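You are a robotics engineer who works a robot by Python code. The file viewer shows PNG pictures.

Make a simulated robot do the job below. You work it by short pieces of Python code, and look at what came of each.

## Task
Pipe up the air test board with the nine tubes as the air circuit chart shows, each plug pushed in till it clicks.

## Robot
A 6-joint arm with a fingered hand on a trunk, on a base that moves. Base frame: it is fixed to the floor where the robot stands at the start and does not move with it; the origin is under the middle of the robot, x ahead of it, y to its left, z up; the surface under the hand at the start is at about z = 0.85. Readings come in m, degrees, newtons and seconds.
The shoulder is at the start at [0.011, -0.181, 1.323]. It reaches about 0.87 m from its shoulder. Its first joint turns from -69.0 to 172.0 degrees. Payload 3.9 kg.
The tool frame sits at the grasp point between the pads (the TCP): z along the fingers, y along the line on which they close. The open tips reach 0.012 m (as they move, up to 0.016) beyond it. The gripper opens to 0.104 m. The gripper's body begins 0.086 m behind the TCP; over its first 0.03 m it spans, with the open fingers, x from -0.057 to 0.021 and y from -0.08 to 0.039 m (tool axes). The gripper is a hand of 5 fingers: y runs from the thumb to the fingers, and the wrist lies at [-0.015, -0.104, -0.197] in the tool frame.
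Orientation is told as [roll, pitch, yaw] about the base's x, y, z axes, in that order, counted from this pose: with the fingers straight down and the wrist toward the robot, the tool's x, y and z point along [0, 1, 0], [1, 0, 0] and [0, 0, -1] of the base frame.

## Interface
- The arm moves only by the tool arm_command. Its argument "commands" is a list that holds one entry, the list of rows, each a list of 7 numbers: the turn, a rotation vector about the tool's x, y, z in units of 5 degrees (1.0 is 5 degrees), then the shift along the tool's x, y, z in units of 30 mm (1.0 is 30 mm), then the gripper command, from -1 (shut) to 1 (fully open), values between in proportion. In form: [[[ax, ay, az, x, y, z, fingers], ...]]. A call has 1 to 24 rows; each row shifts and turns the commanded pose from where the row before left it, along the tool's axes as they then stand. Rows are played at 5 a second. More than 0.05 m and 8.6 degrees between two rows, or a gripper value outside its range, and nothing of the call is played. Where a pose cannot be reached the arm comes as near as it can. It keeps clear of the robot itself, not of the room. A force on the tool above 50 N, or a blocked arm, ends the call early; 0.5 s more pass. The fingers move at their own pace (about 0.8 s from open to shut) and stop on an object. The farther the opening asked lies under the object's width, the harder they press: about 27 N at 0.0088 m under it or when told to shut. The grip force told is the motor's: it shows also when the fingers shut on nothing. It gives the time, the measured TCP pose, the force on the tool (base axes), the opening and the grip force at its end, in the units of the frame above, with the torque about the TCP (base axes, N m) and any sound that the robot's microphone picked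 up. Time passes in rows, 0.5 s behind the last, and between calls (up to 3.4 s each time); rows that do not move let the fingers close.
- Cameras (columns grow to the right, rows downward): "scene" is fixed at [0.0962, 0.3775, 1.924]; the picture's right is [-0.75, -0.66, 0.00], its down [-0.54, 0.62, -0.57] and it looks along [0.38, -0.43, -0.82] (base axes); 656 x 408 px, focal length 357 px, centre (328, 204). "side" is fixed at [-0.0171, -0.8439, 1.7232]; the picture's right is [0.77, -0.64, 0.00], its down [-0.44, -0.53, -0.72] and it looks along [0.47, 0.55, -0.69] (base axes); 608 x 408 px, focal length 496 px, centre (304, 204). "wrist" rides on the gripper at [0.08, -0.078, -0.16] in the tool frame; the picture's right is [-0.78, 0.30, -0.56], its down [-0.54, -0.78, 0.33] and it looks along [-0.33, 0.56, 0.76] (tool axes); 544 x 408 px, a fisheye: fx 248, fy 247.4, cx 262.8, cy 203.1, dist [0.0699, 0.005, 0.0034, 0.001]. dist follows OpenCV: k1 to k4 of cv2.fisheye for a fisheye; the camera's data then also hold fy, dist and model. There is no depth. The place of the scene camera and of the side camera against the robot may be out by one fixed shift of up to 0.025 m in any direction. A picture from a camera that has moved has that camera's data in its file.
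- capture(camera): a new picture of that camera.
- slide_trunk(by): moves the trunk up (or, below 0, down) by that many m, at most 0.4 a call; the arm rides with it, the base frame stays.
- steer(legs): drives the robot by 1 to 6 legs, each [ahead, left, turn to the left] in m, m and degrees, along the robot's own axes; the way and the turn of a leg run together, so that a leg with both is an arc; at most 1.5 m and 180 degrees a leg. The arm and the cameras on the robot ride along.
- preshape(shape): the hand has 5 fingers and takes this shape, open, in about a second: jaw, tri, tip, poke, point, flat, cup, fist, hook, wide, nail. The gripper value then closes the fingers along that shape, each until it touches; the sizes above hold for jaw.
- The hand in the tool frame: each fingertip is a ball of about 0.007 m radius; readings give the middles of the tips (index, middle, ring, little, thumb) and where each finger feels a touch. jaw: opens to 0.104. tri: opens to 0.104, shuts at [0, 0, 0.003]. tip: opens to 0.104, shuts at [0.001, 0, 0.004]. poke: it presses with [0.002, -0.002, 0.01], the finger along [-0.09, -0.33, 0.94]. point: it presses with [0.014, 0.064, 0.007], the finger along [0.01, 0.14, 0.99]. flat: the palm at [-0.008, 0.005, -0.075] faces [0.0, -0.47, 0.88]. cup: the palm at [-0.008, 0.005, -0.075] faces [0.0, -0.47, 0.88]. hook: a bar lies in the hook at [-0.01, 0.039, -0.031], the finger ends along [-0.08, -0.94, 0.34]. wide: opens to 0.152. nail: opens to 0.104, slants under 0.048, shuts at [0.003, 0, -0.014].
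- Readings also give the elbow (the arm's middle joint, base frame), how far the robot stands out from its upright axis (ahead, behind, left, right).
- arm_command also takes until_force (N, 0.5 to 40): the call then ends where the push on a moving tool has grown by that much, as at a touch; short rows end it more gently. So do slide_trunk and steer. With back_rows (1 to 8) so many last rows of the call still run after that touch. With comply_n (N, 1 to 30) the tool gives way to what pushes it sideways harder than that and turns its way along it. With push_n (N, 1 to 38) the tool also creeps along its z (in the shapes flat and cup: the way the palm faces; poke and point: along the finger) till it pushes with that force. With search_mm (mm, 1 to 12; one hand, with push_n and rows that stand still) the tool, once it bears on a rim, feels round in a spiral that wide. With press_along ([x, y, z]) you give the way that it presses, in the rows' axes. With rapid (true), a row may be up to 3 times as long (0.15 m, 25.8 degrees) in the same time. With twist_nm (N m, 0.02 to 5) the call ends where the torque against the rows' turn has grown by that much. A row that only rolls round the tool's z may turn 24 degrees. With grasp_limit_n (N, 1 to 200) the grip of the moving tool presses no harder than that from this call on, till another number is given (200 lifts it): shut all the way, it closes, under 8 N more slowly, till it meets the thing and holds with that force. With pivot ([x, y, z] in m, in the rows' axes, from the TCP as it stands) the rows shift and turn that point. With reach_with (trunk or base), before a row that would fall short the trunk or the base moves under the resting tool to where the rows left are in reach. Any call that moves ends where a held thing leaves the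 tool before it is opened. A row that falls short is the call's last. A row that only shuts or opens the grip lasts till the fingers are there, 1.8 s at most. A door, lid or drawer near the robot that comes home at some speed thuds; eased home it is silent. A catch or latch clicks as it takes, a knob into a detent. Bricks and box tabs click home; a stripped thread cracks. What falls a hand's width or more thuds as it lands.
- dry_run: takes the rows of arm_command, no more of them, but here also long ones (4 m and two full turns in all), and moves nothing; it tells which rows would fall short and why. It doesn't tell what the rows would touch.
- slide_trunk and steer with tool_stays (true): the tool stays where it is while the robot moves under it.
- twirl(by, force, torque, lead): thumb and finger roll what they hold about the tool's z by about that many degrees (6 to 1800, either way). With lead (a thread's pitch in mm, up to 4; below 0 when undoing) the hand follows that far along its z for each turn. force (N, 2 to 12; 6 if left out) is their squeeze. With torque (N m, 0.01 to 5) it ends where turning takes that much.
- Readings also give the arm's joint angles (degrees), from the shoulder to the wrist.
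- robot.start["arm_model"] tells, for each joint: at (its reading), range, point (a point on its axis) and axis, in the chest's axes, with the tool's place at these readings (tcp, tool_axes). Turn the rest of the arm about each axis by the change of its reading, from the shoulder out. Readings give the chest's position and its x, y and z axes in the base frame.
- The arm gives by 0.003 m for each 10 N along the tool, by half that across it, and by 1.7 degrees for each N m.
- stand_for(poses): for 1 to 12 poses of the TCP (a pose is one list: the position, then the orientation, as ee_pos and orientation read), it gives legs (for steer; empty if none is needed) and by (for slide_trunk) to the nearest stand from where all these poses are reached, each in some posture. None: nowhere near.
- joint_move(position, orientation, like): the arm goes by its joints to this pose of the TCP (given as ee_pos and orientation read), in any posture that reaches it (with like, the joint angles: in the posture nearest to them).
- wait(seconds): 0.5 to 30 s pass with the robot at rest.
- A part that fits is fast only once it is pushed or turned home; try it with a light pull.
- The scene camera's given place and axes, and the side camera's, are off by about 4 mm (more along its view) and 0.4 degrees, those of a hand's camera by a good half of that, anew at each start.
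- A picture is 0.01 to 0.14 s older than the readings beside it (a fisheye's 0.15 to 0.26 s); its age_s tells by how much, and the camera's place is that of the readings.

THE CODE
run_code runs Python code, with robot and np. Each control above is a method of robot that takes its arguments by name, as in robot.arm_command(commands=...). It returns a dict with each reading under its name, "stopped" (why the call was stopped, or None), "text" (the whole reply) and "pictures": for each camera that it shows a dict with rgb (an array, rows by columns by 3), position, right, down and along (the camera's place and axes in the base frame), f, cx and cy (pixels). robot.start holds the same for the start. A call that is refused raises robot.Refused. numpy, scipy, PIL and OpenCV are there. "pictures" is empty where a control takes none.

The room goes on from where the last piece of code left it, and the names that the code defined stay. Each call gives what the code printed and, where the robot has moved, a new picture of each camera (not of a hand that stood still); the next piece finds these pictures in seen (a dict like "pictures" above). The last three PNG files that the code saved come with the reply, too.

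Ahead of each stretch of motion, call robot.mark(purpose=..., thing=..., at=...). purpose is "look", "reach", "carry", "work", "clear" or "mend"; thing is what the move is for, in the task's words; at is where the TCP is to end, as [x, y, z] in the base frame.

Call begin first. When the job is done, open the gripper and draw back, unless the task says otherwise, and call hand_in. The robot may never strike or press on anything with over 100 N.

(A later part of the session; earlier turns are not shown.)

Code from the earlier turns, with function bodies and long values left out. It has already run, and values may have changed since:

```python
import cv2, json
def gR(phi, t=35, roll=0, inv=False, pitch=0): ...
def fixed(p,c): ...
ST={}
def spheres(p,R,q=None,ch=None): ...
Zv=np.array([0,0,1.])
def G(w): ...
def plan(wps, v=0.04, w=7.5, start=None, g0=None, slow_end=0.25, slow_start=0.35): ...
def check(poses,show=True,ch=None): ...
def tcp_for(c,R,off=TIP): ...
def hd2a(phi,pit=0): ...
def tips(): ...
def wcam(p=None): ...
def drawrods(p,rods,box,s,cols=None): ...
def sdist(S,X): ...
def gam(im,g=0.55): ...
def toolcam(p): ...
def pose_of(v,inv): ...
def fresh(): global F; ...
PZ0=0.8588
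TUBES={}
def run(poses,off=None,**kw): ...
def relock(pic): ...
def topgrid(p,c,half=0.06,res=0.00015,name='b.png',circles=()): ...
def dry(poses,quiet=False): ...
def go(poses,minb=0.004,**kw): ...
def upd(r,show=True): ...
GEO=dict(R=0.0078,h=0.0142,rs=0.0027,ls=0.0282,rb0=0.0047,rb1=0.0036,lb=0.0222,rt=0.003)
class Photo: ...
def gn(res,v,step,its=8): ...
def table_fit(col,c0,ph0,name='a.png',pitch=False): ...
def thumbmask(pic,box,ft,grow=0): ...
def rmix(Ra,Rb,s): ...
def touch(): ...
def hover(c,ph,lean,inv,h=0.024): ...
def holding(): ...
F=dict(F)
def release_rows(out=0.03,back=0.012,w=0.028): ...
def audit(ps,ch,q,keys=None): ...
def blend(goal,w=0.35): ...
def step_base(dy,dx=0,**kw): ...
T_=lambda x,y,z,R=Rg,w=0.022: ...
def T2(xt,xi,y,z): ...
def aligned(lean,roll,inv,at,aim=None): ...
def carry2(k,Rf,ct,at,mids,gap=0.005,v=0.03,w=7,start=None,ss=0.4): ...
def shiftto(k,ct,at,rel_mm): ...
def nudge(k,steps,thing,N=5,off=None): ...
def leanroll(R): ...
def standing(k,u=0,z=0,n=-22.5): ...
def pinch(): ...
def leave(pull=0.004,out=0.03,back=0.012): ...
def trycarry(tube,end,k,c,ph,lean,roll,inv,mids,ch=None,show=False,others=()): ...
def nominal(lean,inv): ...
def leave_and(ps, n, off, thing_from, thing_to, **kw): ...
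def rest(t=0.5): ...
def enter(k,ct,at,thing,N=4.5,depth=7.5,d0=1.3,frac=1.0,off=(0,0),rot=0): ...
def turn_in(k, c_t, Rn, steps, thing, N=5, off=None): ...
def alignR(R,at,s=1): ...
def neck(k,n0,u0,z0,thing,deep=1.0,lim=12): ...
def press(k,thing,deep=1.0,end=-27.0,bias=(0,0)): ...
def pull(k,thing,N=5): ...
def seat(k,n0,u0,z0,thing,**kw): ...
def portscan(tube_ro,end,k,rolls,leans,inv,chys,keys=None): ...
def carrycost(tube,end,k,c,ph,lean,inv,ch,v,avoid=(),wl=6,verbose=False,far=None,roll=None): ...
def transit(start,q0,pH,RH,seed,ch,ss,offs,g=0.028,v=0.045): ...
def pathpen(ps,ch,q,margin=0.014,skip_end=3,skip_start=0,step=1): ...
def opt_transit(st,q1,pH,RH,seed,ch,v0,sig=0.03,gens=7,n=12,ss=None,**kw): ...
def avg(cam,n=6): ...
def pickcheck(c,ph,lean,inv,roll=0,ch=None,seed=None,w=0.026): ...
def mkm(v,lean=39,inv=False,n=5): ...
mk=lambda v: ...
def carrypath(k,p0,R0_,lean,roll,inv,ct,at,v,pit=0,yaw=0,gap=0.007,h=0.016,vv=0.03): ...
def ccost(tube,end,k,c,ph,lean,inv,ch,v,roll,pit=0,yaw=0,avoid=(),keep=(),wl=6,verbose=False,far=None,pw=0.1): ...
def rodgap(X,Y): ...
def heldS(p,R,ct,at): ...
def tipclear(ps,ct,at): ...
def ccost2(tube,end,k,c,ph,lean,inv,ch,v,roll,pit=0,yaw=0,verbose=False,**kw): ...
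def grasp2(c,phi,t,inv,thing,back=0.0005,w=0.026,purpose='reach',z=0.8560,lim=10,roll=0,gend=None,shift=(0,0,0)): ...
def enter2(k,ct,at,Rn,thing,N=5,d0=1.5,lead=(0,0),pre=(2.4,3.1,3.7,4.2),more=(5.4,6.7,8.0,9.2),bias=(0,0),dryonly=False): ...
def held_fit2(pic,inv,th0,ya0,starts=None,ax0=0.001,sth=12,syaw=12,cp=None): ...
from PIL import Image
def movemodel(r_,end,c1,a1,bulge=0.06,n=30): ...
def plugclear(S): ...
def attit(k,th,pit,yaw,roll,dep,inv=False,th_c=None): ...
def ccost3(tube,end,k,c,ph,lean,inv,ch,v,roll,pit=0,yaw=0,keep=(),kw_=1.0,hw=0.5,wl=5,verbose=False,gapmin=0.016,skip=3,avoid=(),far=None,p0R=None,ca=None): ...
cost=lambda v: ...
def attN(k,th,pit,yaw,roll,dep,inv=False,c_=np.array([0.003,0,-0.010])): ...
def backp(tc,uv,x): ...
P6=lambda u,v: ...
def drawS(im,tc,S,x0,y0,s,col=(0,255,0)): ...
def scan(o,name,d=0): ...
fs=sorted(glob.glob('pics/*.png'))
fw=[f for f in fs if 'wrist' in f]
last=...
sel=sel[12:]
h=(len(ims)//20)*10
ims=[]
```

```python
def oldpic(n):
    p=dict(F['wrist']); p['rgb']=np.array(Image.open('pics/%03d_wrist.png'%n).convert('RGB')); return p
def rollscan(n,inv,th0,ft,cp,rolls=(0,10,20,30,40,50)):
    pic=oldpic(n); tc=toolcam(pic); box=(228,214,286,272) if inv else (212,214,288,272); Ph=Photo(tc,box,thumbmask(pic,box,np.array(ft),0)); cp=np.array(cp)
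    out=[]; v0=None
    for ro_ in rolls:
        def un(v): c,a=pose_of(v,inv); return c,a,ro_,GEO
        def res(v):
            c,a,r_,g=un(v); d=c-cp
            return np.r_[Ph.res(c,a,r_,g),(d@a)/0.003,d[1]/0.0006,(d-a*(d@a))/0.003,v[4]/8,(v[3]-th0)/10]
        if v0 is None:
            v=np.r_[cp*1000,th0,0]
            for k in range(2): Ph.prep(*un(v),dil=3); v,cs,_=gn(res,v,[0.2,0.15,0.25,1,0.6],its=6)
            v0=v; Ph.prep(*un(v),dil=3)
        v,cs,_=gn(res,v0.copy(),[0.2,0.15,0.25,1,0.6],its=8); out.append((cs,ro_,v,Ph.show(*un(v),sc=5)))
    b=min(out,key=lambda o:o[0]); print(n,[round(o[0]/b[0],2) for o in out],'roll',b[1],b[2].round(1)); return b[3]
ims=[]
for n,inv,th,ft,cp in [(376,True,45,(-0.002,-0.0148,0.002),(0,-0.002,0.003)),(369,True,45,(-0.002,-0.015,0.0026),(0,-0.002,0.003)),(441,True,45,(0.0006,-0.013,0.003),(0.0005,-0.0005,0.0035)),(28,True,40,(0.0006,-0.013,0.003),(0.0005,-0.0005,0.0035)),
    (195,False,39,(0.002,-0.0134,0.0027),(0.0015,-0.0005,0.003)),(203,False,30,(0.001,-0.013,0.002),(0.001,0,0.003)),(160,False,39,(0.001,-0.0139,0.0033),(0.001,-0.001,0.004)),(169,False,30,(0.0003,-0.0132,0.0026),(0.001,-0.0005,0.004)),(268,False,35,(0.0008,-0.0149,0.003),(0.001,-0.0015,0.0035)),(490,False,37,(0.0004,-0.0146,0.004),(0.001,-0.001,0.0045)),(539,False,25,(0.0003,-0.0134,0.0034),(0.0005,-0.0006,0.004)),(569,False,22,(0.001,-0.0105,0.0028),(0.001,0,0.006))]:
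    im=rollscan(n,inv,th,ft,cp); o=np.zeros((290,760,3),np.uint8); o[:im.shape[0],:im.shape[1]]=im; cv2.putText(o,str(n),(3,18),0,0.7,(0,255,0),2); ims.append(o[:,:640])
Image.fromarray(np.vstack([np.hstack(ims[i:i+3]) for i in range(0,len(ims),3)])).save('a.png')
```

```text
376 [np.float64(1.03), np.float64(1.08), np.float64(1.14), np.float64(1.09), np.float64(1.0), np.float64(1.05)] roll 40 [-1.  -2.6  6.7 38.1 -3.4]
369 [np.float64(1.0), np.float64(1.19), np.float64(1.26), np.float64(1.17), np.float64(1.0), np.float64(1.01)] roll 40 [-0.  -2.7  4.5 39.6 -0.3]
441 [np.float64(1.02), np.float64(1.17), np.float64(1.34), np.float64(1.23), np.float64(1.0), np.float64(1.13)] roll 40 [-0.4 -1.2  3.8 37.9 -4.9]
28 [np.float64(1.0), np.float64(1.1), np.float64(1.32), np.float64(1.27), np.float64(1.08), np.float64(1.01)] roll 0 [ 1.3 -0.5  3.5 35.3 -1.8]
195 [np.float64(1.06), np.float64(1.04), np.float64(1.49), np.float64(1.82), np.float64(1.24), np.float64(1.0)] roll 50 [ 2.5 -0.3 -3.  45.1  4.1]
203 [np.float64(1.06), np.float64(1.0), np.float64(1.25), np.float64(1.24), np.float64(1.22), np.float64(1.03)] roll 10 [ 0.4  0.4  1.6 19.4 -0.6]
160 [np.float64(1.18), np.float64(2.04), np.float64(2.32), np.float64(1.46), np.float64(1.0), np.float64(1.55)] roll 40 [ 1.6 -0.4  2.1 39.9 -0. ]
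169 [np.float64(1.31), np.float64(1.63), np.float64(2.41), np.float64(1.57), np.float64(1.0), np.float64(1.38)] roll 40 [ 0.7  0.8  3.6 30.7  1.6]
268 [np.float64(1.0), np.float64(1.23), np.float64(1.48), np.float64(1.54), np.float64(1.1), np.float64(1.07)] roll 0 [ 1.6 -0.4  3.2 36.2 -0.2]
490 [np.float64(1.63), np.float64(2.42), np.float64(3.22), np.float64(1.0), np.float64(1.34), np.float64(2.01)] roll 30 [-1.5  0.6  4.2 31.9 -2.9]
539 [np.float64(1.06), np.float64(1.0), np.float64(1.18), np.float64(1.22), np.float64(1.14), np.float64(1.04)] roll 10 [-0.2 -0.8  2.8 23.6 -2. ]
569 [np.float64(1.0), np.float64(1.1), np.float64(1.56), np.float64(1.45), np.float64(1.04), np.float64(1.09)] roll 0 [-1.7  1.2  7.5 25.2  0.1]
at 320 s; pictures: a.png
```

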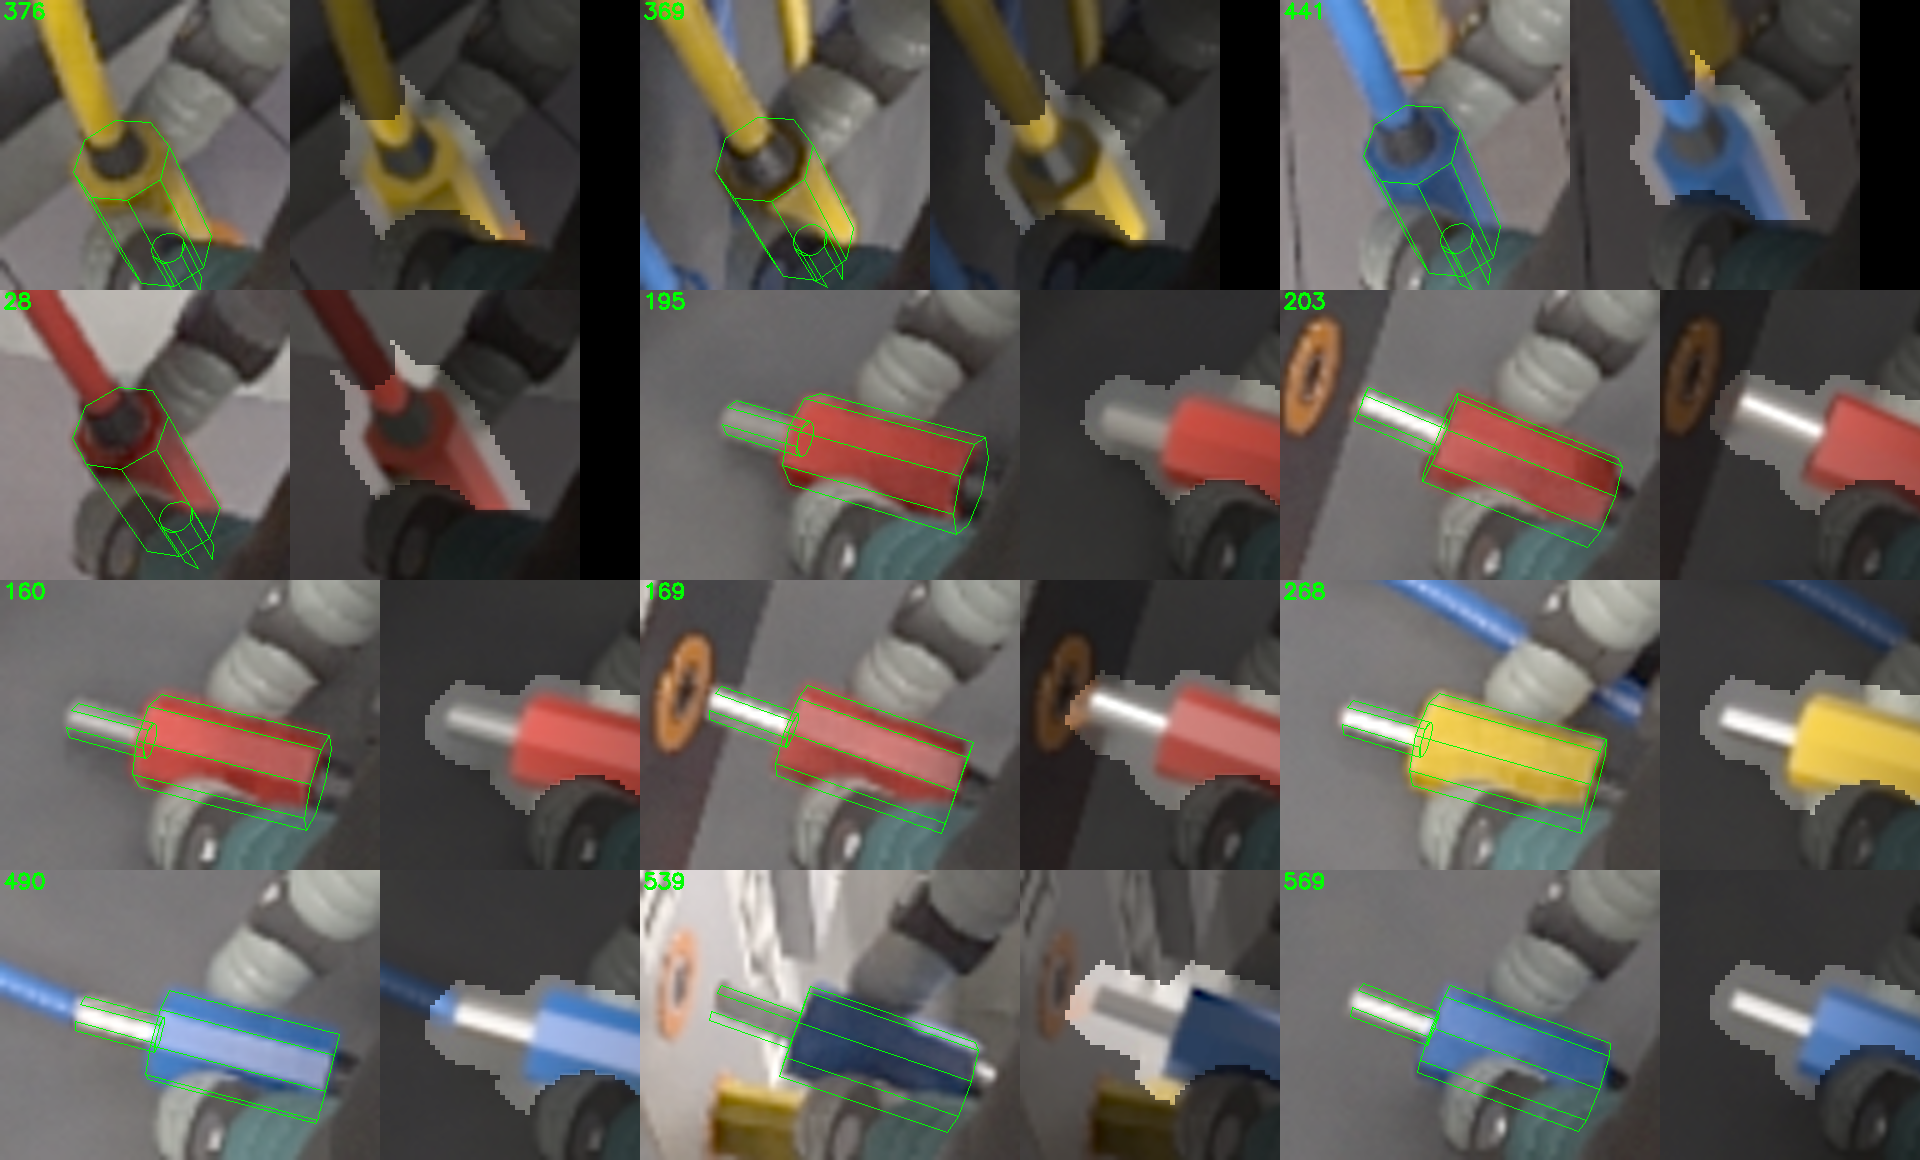

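```python
cB,phB=np.array([0.6302,-0.1221,PZ0]),37.0
Rg=gR(37,30,0); pA,RA=ST['p'].copy(),ST['R'].copy(); p1=np.array([0.630,-0.146,0.948])
ps=[(pA+(p1-pA)*s_,rmix(RA,Rg,s_),G(0.026+0.02*s_**2)) for s_ in (0.2,0.55,0.86,1)]
robot.mark(purpose='mend',thing='blue plug for LEFT CLAMP OUT, fallen on the table',at=[0.63,-0.122,0.86])
r=go(ps); r=upd(robot.preshape(shape='tip')); ST['g']=1
pH,RH=hover(cB,phB,30,False,h=0.022); pH=pH+RH[:,1]*0.004
pA=ST['p'].copy(); mid=np.array([pH[0]+0.006,-0.146,pH[2]])
ps=[(pA+(mid-pA)*s_,RH,G(0.027)) for s_ in (0.03,0.12,0.32,0.6,0.85)]+[(mid+(pH-mid)*s_+Zv*z_,RH,G(0.027)) for s_,z_ in ((0.3,0.003),(0.72,0.0005),(1,0))]
audit(ps,ST['ch'],ST['q']); print([int(sdist(spheres(p,R),TUBES['R'].X)*1000) for p,R,g in ps])
r=go(ps,grasp_limit_n=16); rest(); fresh(); relock(F['wrist']); print(ST['r']['fingertips'],ST['r']['grip_width'],ST['r']['wrist_force'])
cB,phB=table_fit('b',cB,phB,pitch=True)
topgrid(wcam(F['wrist']),cB,0.05,0.00012,name='b.png',circles=tips())
```

```text
rows 4 ikerr 0.0000 limit margin 22 maxdq 4 board 0.045 table 0.057 min j4 84 min|j6| 77 end [33, 1, 92, -13, -78, 60]
t 320.7 p [0.6288, -0.1454, 0.9495] o [29.8, -0.2, -52.8] F [-0.5, -0.3, -0.2] w 0.0457 0.1 q [33, 0, 92, -14, -79, 60] | joints allow a turn about the tool's z of: [90.0, -170.0]
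   off goal mm [-1.2  0.6  1.5] deg [-0.3  0.   0.2]
t 321.6 p [0.6289, -0.1456, 0.9492] o [29.6, -0.3, -52.9] F [0.2, 1.7, 0.2] w 0.0928 0.1 q [33, 1, 92, -14, -79, 60] | 
rows 8 err 0.0000 margin 21 maxdq 3 board 0.044 table 0.035 plugs 0.040 j2 -2 j4 85 end [28, -2, 86, -17, -68, 63] {'R': (-10, 7)}
[22, 18, 10, 8, 7, 1, -6, -10]
rows 8 ikerr 0.0000 limit margin 21 maxdq 3 board 0.044 table 0.035 min j4 85 min|j6| 68 end [28, -2, 86, -17, -68, 63]
t 324.5 p [0.6322, -0.1274, 0.8834] o [30.2, -0.2, -52.9] F [0.4, 0.3, 0.1] w 0.0278 0.1 q [28, -2, 86, -17, -68, 63] | joints allow a turn about the tool's z of: [110.0, -160.0]
   off goal mm [ 1.3 -0.8 -0.2] deg [-0.  -0.3  0.1]
[[0.0007, 0.0197, 0.004], [-0.0092, -0.0045, -0.0469], [-0.0248, -0.0057, -0.0555], [-0.036, -0.0083, -0.0618], [0.0002, -0.0207, 0.0034]] 0.0262 [-0.4, 0.4, -0.2]
plug [ 0.6325 -0.1212  0.8588] heading 34.3 [ 2.3  0.9 -2.7]
refined [ 0.6321 -0.1226  0.8565] heading 35.7 [-0.4 -1.4  1.4  8.4 -2.7 -2.3] cost 0.11
at 325 s; pictures: scene, wrist, side, a.png, b.png
```

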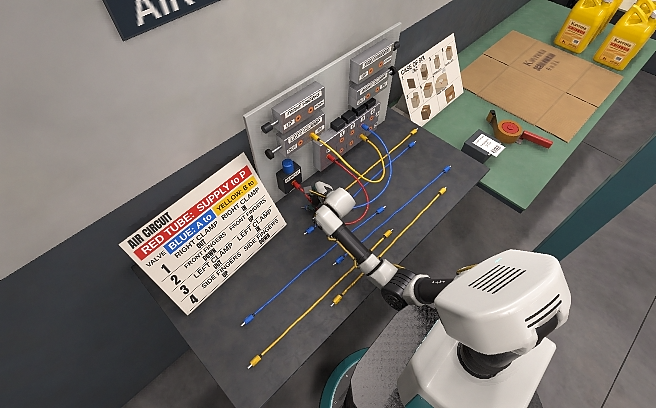

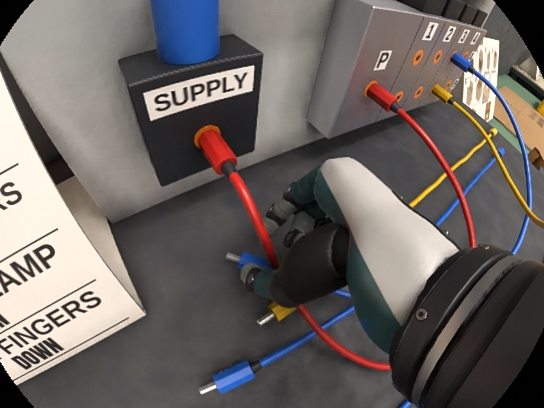

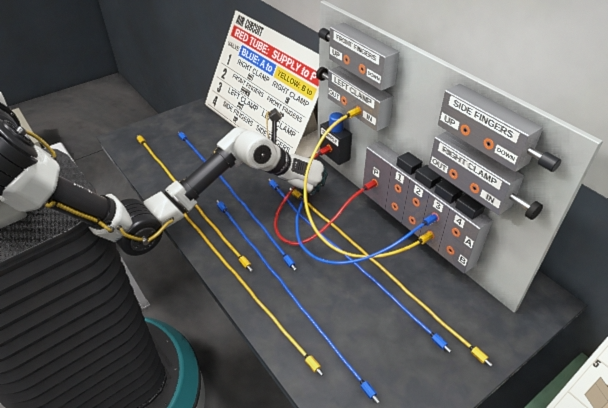

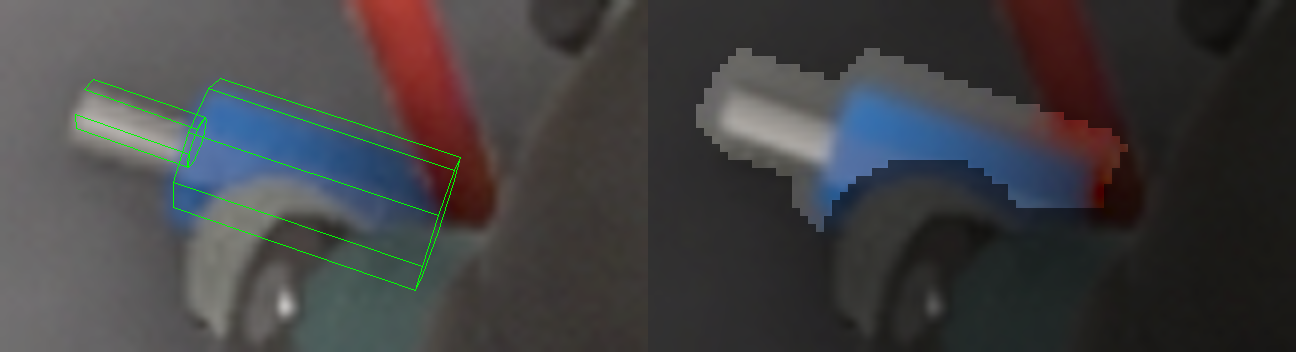

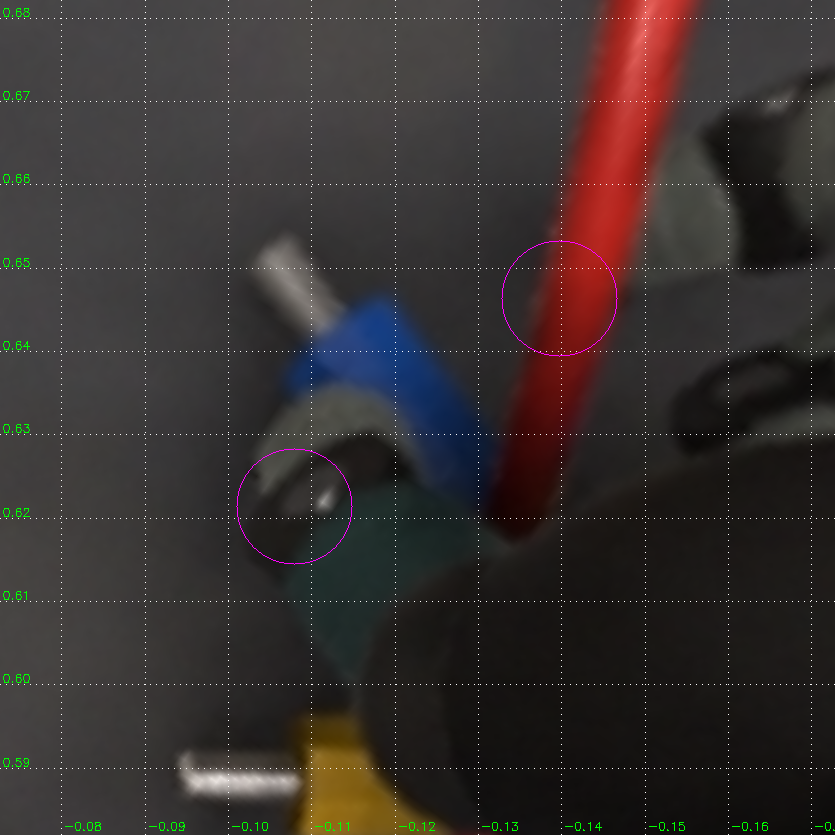

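```python
w_=wcam(F['wrist']); S=spheres(ST['p'],ST['R'])
a=drawrods(w_,[TUBES['R'].X],(170,120,410,380),3.5); 
sc_,sd_=fixed(F['scene'],'scene'),fixed(F['side'],'side')
b=drawrods(sc_,[TUBES['R'].X],(275,160,375,250),8); c=drawrods(sd_,[TUBES['R'].X],(255,135,355,250),8)
Image.fromarray(gam(a,0.7)).save('a.png'); Image.fromarray(gam(b,0.7)).save('b.png'); Image.fromarray(gam(c,0.7)).save('c.png')
print(TUBES['R'].X[:10].round(3)); print(S[15:18].round(3),tips())
```

```text
[[ 0.712 -0.121  0.951]
 [ 0.682 -0.119  0.951]
 [ 0.652 -0.117  0.951]
 [ 0.623 -0.113  0.944]
 [ 0.596 -0.109  0.933]
 [ 0.569 -0.107  0.919]
 [ 0.544 -0.108  0.903]
 [ 0.52  -0.115  0.887]
 [ 0.498 -0.129  0.872]
 [ 0.48  -0.15   0.861]]
[[ 0.605 -0.111  0.904  0.01 ]
 [ 0.589 -0.11   0.926  0.012]
 [ 0.572 -0.113  0.952  0.018]] [[ 0.6463 -0.1397  0.8796  0.007 ]
 [ 0.6214 -0.1079  0.8798  0.007 ]]
at 325 s; pictures: a.png, b.png, c.png
```

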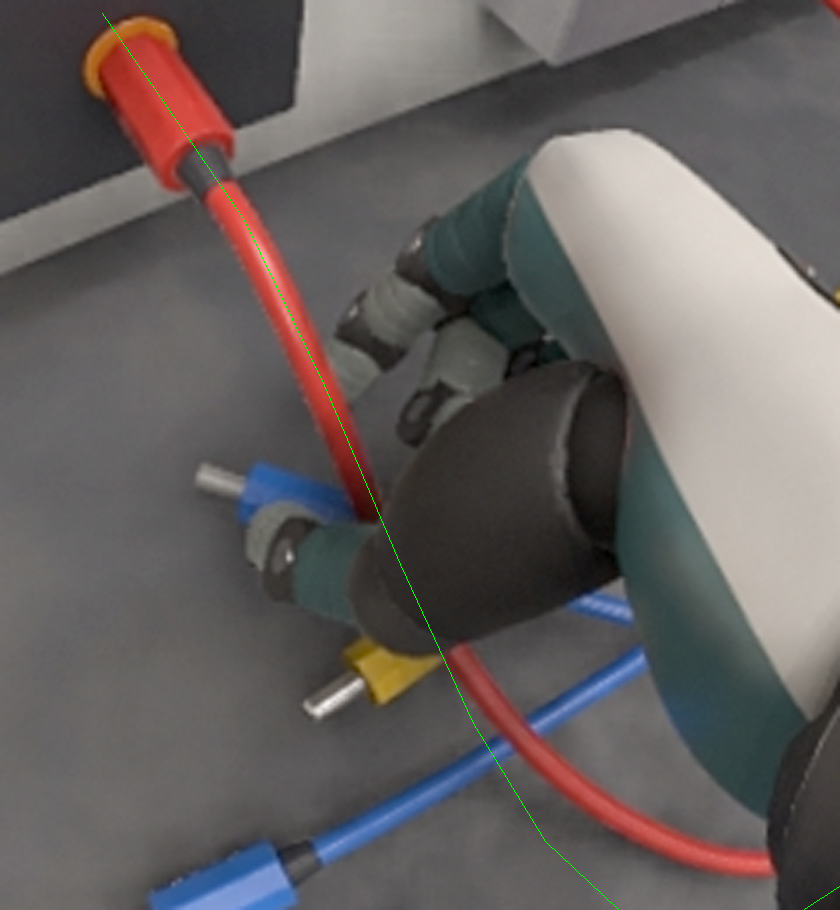

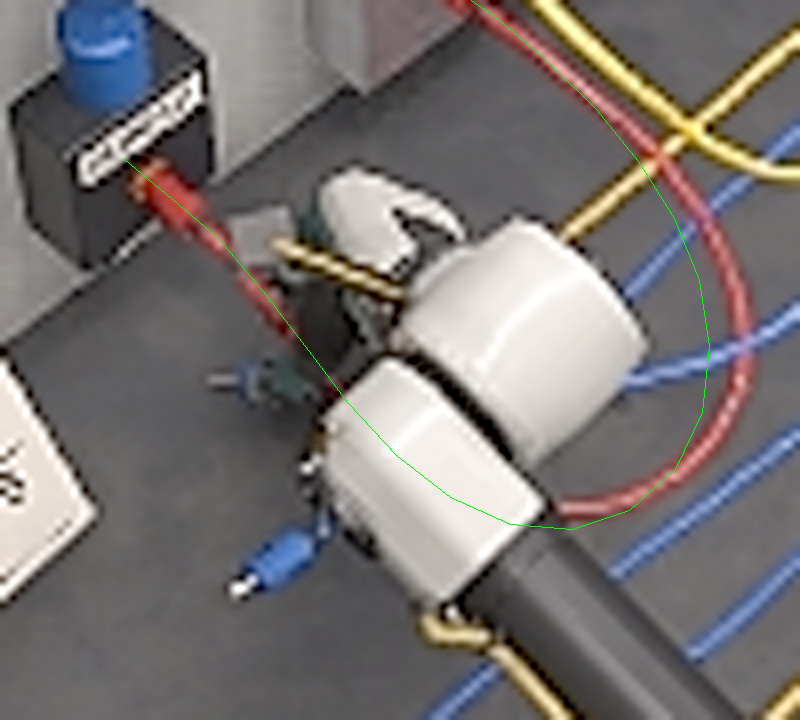

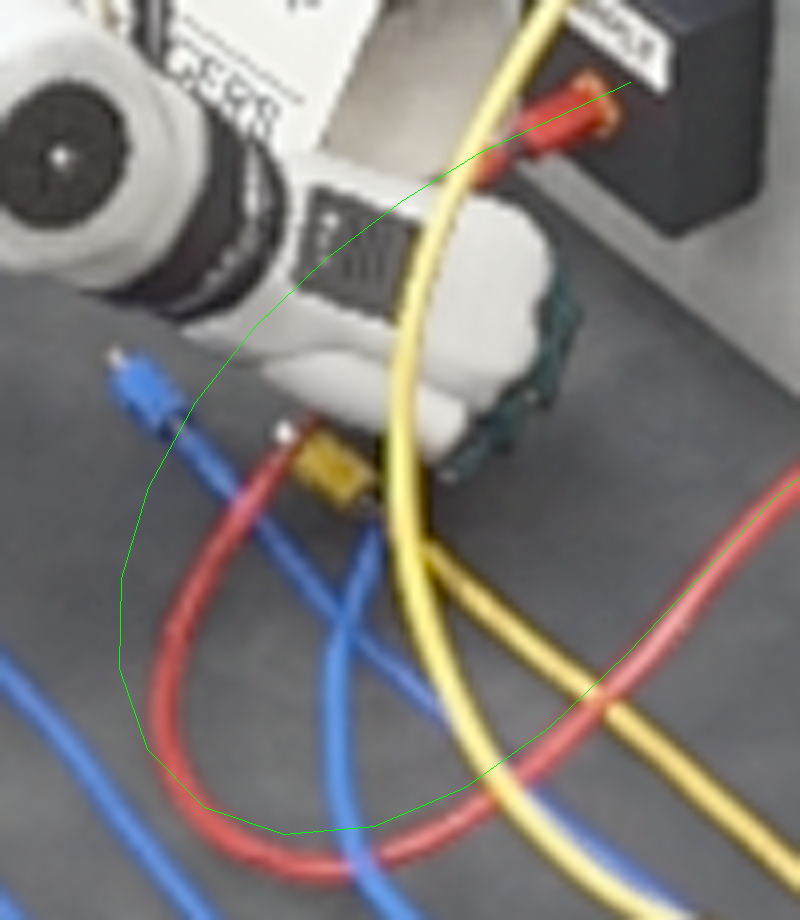

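```python
cB,phB=np.array([0.6322,-0.1218,PZ0]),35.5
pH,RH=hover(cB,phB,30,False,h=0.020); pH=pH+RH[:,1]*0.002; pA,RA=ST['p'].copy(),ST['R'].copy(); g_=G(0.026)
W_=[(pA+[-0.006,0,0.05],RA,g_),(pA+[-0.012,-0.002,0.088],RA,g_),(pA+[-0.008,-0.028,0.088],RH,g_),(pA+[0.0,-0.027,0.04],RH,g_),(pH+[0.002,-0.026,0.002],RH,g_),(pH,RH,g_)]
ps=plan(W_,v=0.022,w=8)
for p,R,g in ps: print((p+R@[0,-0.02,0.0034]).round(3),int(sdist(np.r_[spheres(p,R),[np.r_[p+R@[0,-0.02,0.0034],0.007]]],TUBES['R'].X)*1000),end='; ')
audit(ps,ST['ch'],ST['q'])
```

```text
[ 0.62  -0.109  0.892] -6; [ 0.618 -0.109  0.913] -9; [ 0.615 -0.109  0.934] -3; [ 0.612 -0.111  0.956] 5; [ 0.612 -0.126  0.967] 18; [ 0.617 -0.136  0.95 ] 14; [ 0.62  -0.135  0.928] 17; [ 0.622 -0.135  0.907] 13; [ 0.623 -0.129  0.887] 6; [ 0.622 -0.116  0.88 ] -6; [ 0.621 -0.107  0.879] -10; rows 11 err 0.0000 margin 20 maxdq 4 board 0.046 table 0.033 plugs 0.027 j2 -3 j4 85 end [28, -3, 85, -19, -68, 65] {'R': (-10, 10), 'Y2': (14, 4)}
at 325 s; pictures: none, as the robot has not moved
```

```python
W_=[(pA+[-0.006,0,0.055],RA,g_),(pA+[-0.014,0.0,0.092],RA,g_),(pA+[-0.009,-0.03,0.092],RH,g_),(pA+[0.0,-0.028,0.04],RH,g_),(pH+[0.002,-0.027,0.002],RH,g_),(pH,RH,g_)]
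ps=plan(W_,v=0.02,w=8)
robot.mark(purpose='mend',thing='blue plug for LEFT CLAMP OUT, beside the red tube',at=[0.63,-0.122,0.86])
r=go(ps); rest(); fresh(); relock(F['wrist']); print(ST['r']['fingertips'],ST['r']['grip_width'],ST['r']['wrist_force'])
topgrid(wcam(F['wrist']),cB,0.05,0.00012,name='b.png',circles=tips())
Image.fromarray(gam(drawrods(wcam(F['wrist']),[TUBES['R'].X],(170,120,410,380),3.5),0.7)).save('a.png')
```

```text
rows 13 ikerr 0.0000 limit margin 20 maxdq 3 board 0.046 table 0.033 min j4 85 min|j6| 68 end [28, -3, 85, -19, -68, 65]
t 328.0 p [0.6302, -0.1256, 0.8816] o [29.7, 0.5, -54.3] F [1.0, 0.3, 0.4] w 0.026 0.0 q [28, -3, 86, -18, -68, 64] | joints allow a turn about the tool's z of: [110.0, -160.0]
   off goal mm [-1.4 -0.9  0. ] deg [0.2 0.5 0.2]
[[0.0007, 0.0197, 0.004], [-0.0092, -0.0045, -0.0469], [-0.0248, -0.0057, -0.0555], [-0.036, -0.0083, -0.0618], [0.0, -0.0203, 0.0036]] 0.0263 [-0.1, -0.7, 0.2]
at 329 s; pictures: scene, wrist, side, b.png, a.png
```

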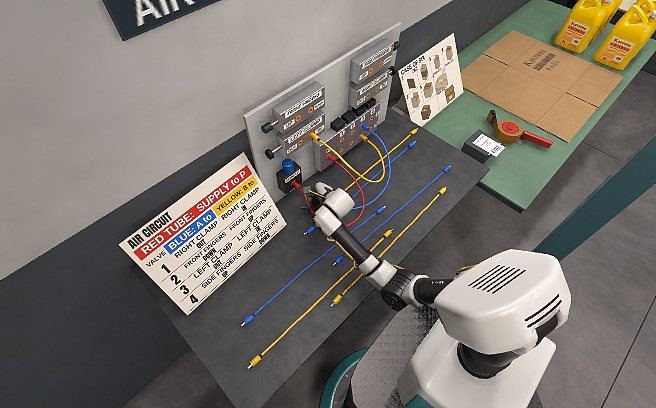

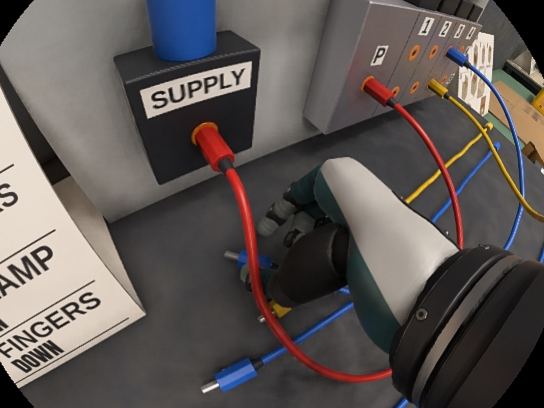

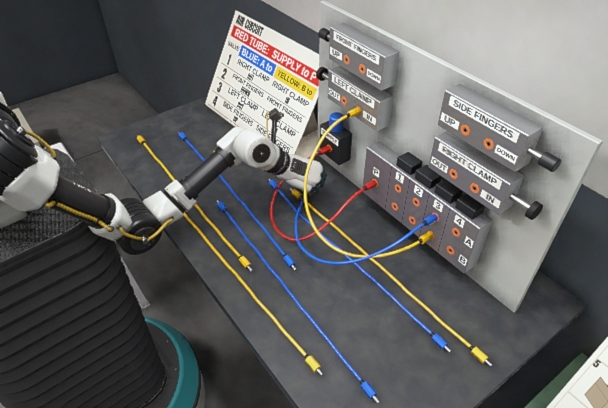

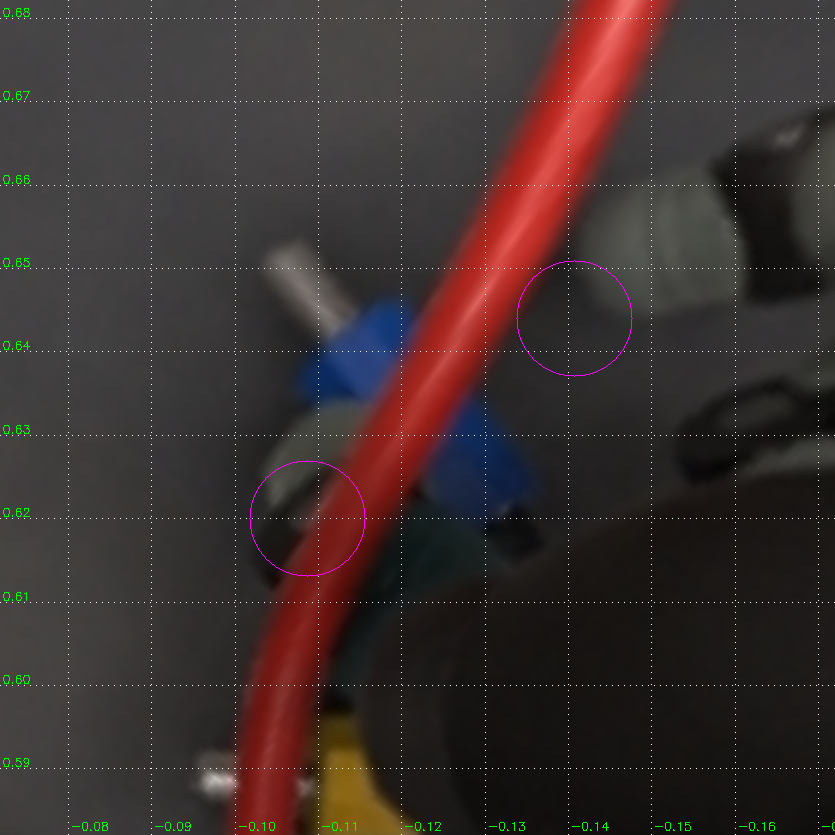

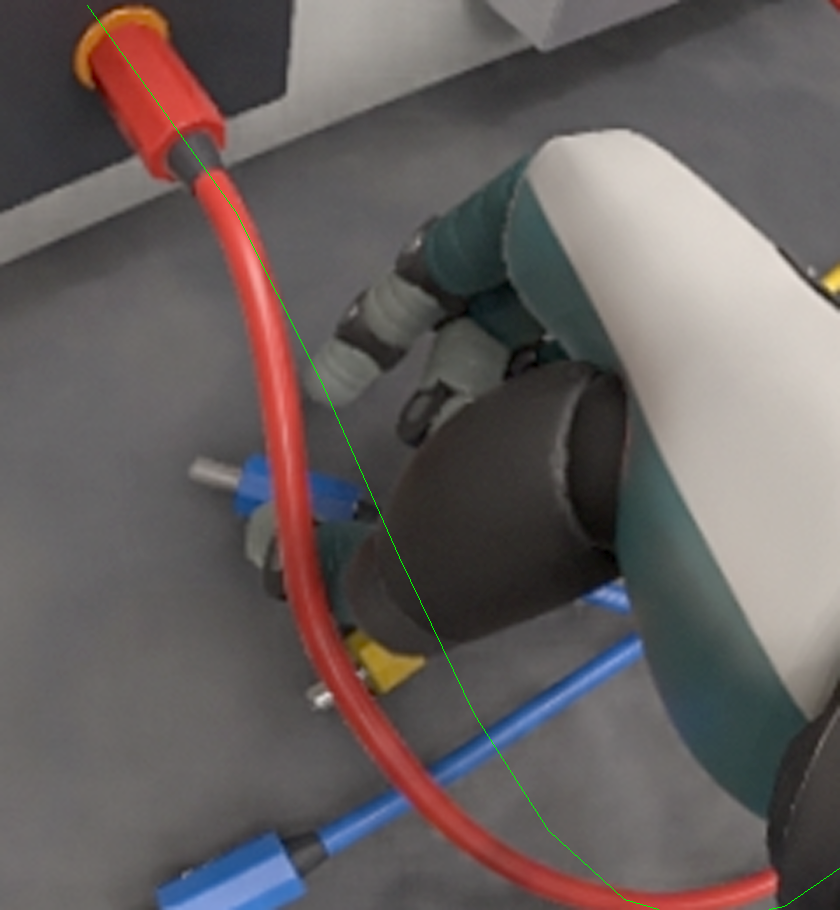

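```python
cB,phB=np.array([0.6305,-0.1213,PZ0]),36.0
def grasp3(c,phi,t,inv,thing,back=0.001,purpose='reach',z=0.8566,lim=16,roll=0,ws=(0.026,0.026,0.0229,0.0229,0.0198,0.0167,0.0167),side=0):
    R=gR(phi,t,roll,inv); y=R[:,1]*[1,1,0]; p=tcp_for(np.r_[(np.array(c)-hd2a(phi)*back)[:2],z],R)-y*0.0005; s_=y*side; d=p+s_-ST['p']; Rs=ST['R']; p_=ST['p']
    ps=[(p_+d*[0.6,0.6,0.15],rmix(Rs,R,0.5),G(ws[0])),(p_+d*[1,1,0.45],rmix(Rs,R,0.95),G(ws[1])),(p_+d*[1,1,0.8],R,G(ws[2])),(p+s_,R,G(ws[3]))]+[(p+s_*(0.5 if i==0 else 0),R,G(w)) for i,w in enumerate(ws[4:])]
    o=check(ps)
    if o[:,0].max()>0.002 or o[:,3].min()<0.003 or not dry(ps,True): print('NOT RUN'); return
    robot.mark(purpose=purpose,thing=thing,at=p.tolist())
    r=run(ps,grasp_limit_n=lim); print('tips',r['fingertips'][0],r['fingertips'][4]); return r
r=grasp3(cB,phB,30,False,'blue plug for LEFT CLAMP OUT',purpose='mend')
rest(); fresh(); r=ST['r']; print(r['wrist_force'],r['grip_width'],r['finger_force'],r['fingertips'],touch())
Image.fromarray(cv2.resize(gam(F['wrist']['rgb'][195:295,205:305],0.55),None,fx=8,fy=8,interpolation=cv2.INTER_CUBIC)).save('a.png')
```

```text
rows 7 ikerr 0.0000 limit margin 20 maxdq 1 board 0.050 table 0.011 min j4 84 min|j6| 64 end [26, -3, 84, -19, -64, 66]
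t 330.9 p [0.6283, -0.1241, 0.861] o [30.3, -0.1, -54.2] F [-1.2, -0.6, 4.6] w 0.0174 2.1 q [27, -3, 84, -19, -64, 66] | mean force: [-1.33, 0.02, 5.18] / touch: [[0.0002, 0.0079, 0.0049], -, -, -, [-0.0009, -0.0124, 0.007]] / joints allow a turn about the tool's z of: [110.0, -160.0]
   off goal mm [ 0.7 -1.3  1.6] deg [ 0.1 -0.3 -0.2]
tips [0.0012, 0.012, 0.0029] [0.0019, -0.014, 0.0018]
[-0.9, 0.7, 5.6] 0.0134 0.1 [[0.0005, 0.0124, 0.0038], [-0.0078, -0.0047, -0.051], [-0.0242, -0.0057, -0.0591], [-0.0357, -0.0085, -0.0651], [0.0014, -0.0145, 0.0032]] [[-0.0026, 0.0105, 0.0097], -, -, -, [-0.0015, -0.0119, 0.0064]]
at 332 s; pictures: scene, wrist, side, a.png
```

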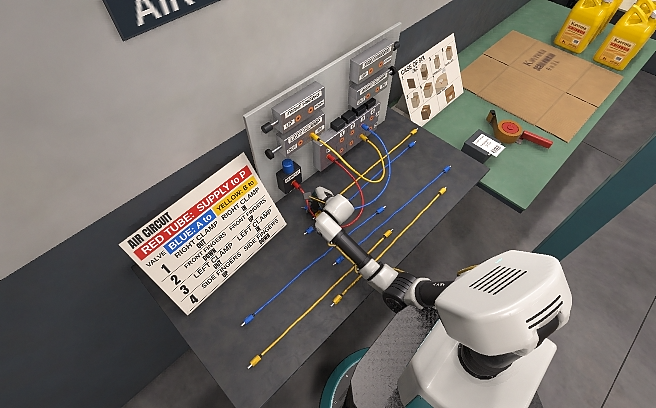

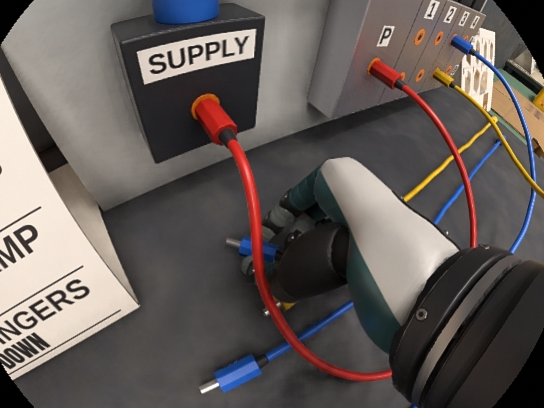

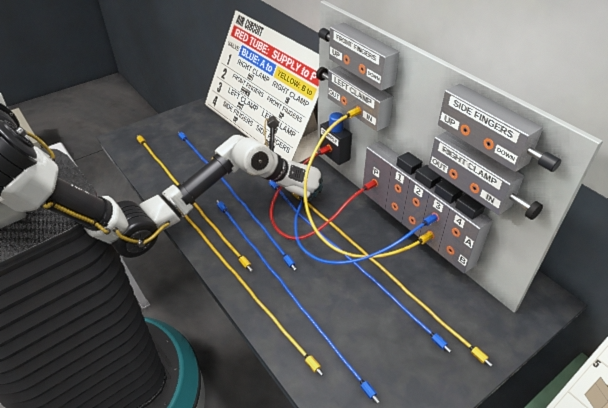

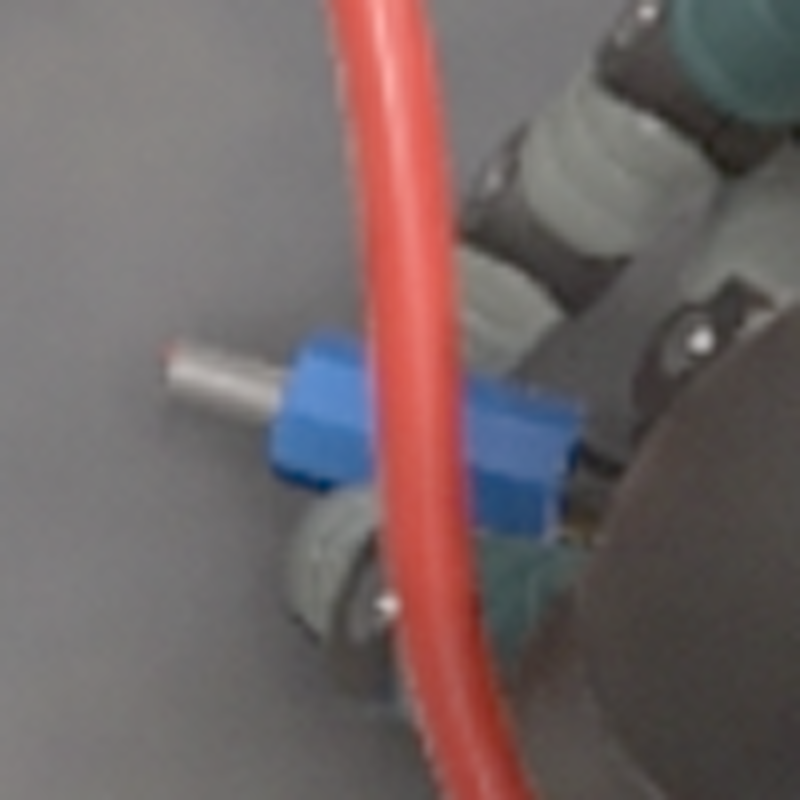

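```python
pA,RA=ST['p'].copy(),ST['R'].copy(); Fw=np.array([-1.0,0.2,5.3]); off=-Fw*0.00033
ps=[(pA+off*0.4,RA,-1),(pA,RA,-1)]+[(pA+Zv*z+np.array([-0.1,-0.4,0])*max(0,z-0.003),RA,-1) for z in (0.002,0.007,0.014,0.02)]
robot.mark(purpose='carry',thing='blue plug to LEFT CLAMP OUT',at=ps[-1][0].tolist())
r=run(ps,off=off,grasp_limit_n=10); print(r['fingertips'][0],r['fingertips'][4])
rest(); fresh(); r=ST['r']; print(r['wrist_force'],r['grip_width'],r['finger_force'],r['fingertips'],touch())
Image.fromarray(cv2.resize(gam(F['wrist']['rgb'][195:295,205:305],0.55),None,fx=8,fy=8,interpolation=cv2.INTER_CUBIC)).save('a.png')
```

```text
t 333.4 p [0.6249, -0.1292, 0.8827] o [30.1, -0.1, -54.2] F [-0.2, -0.3, -0.8] w 0.0122 4.7 q [27, -2, 87, -18, -68, 64] | touch: [[0.0018, 0.0074, 0.0041], -, -, -, [0.0009, -0.0083, 0.0019]] / joints allow a turn about the tool's z of: [120.0, -170.0]
   off goal mm [-2.   0.6  0.4] deg [-0.   0.2 -0. ]
[0.0005, 0.0124, 0.0038] [0.0012, -0.0139, 0.0032]
[0.2, 0.5, 0.0] 0.0122 4.3 [[0.0005, 0.0124, 0.0038], [-0.0078, -0.0024, -0.0566], [-0.0256, -0.005, -0.0647], [-0.0371, -0.0065, -0.0692], [0.0012, -0.0139, 0.0032]] [[0.0016, 0.0071, 0.0035], -, -, -, [0.0011, -0.0079, 0.0022]]
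at 334 s; pictures: scene, wrist, side, a.png
```

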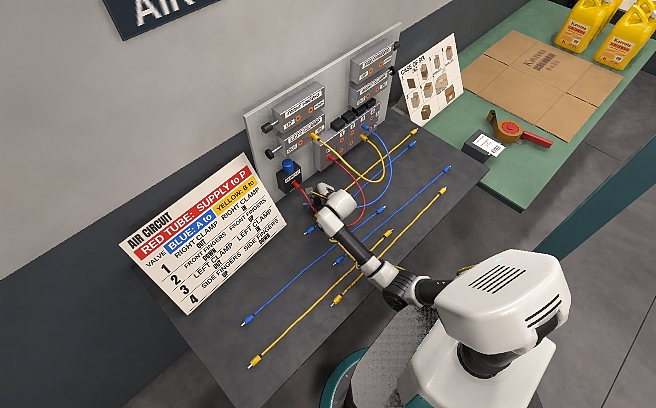

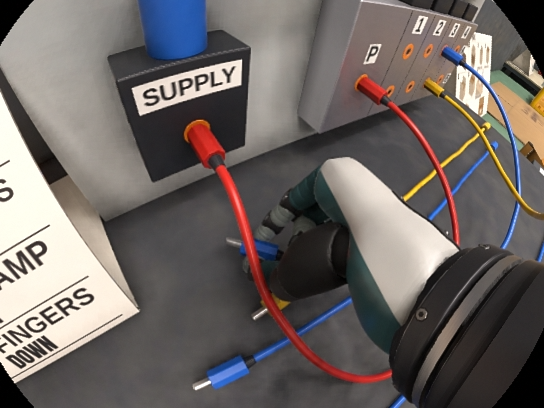

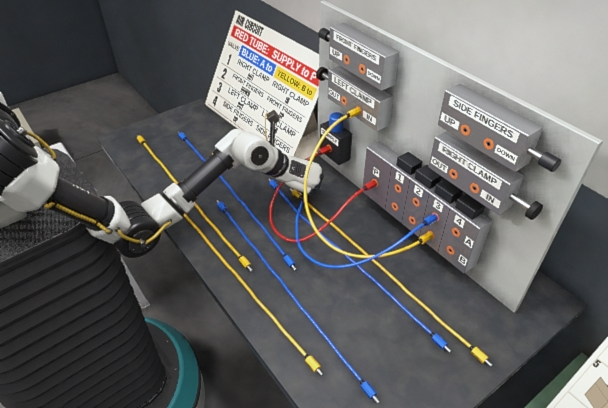

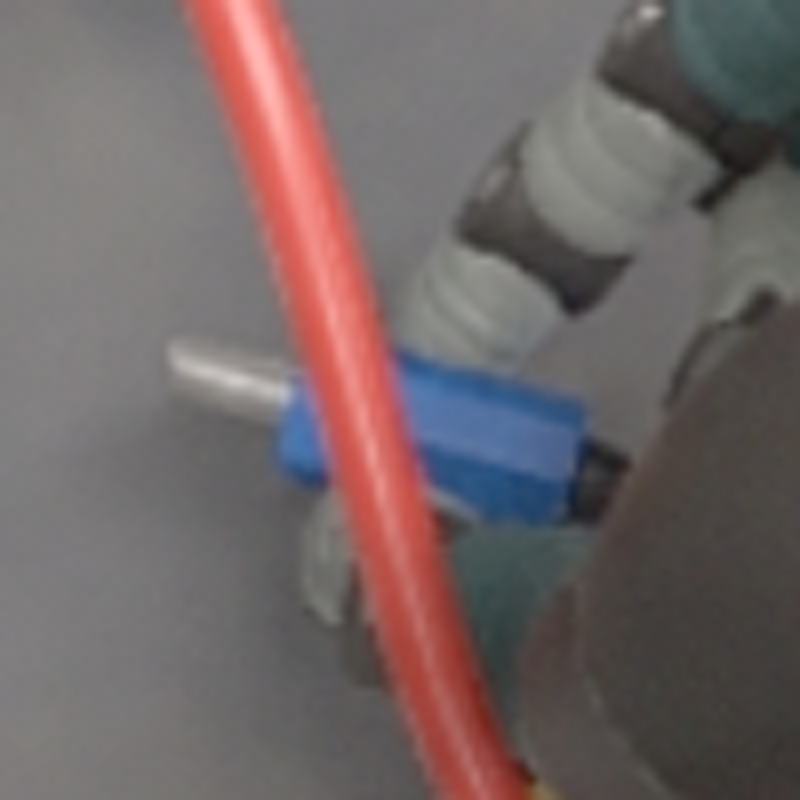

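```python
def still(n,**kw):
    return upd(robot.arm_command(commands=[[[0,0,0,0,0,0,-1]]*n],**kw),False)
def gstate():
    r=ST['r']; f=np.array(r['fingertips'])*1000; print('t %.1f w %.1f g %.1f tips %.1f'%(r['clock'],r['grip_width']*1000,r['finger_force'],f[0,1]-f[4,1]),f[0].round(1),f[4].round(1),touch())
crop=lambda:cv2.resize(gam(F['wrist']['rgb'][205:285,210:300],0.55),None,fx=7,fy=7,interpolation=cv2.INTER_CUBIC)
ims=[crop()]
still(2,grasp_limit_n=18); gstate(); fresh(); ims.append(crop())
Image.fromarray(np.hstack(ims)).save('a.png')
```

```text
t 334.9 w 10.6 g 8.1 tips 25.6 [ 0.5 12.4  3.8] [  0.9 -13.2   3. ] [[0.001, 0.0071, 0.0047], -, -, -, [0.0015, -0.0088, 0.0029]]
at 335 s; pictures: scene, wrist, side, a.png
```

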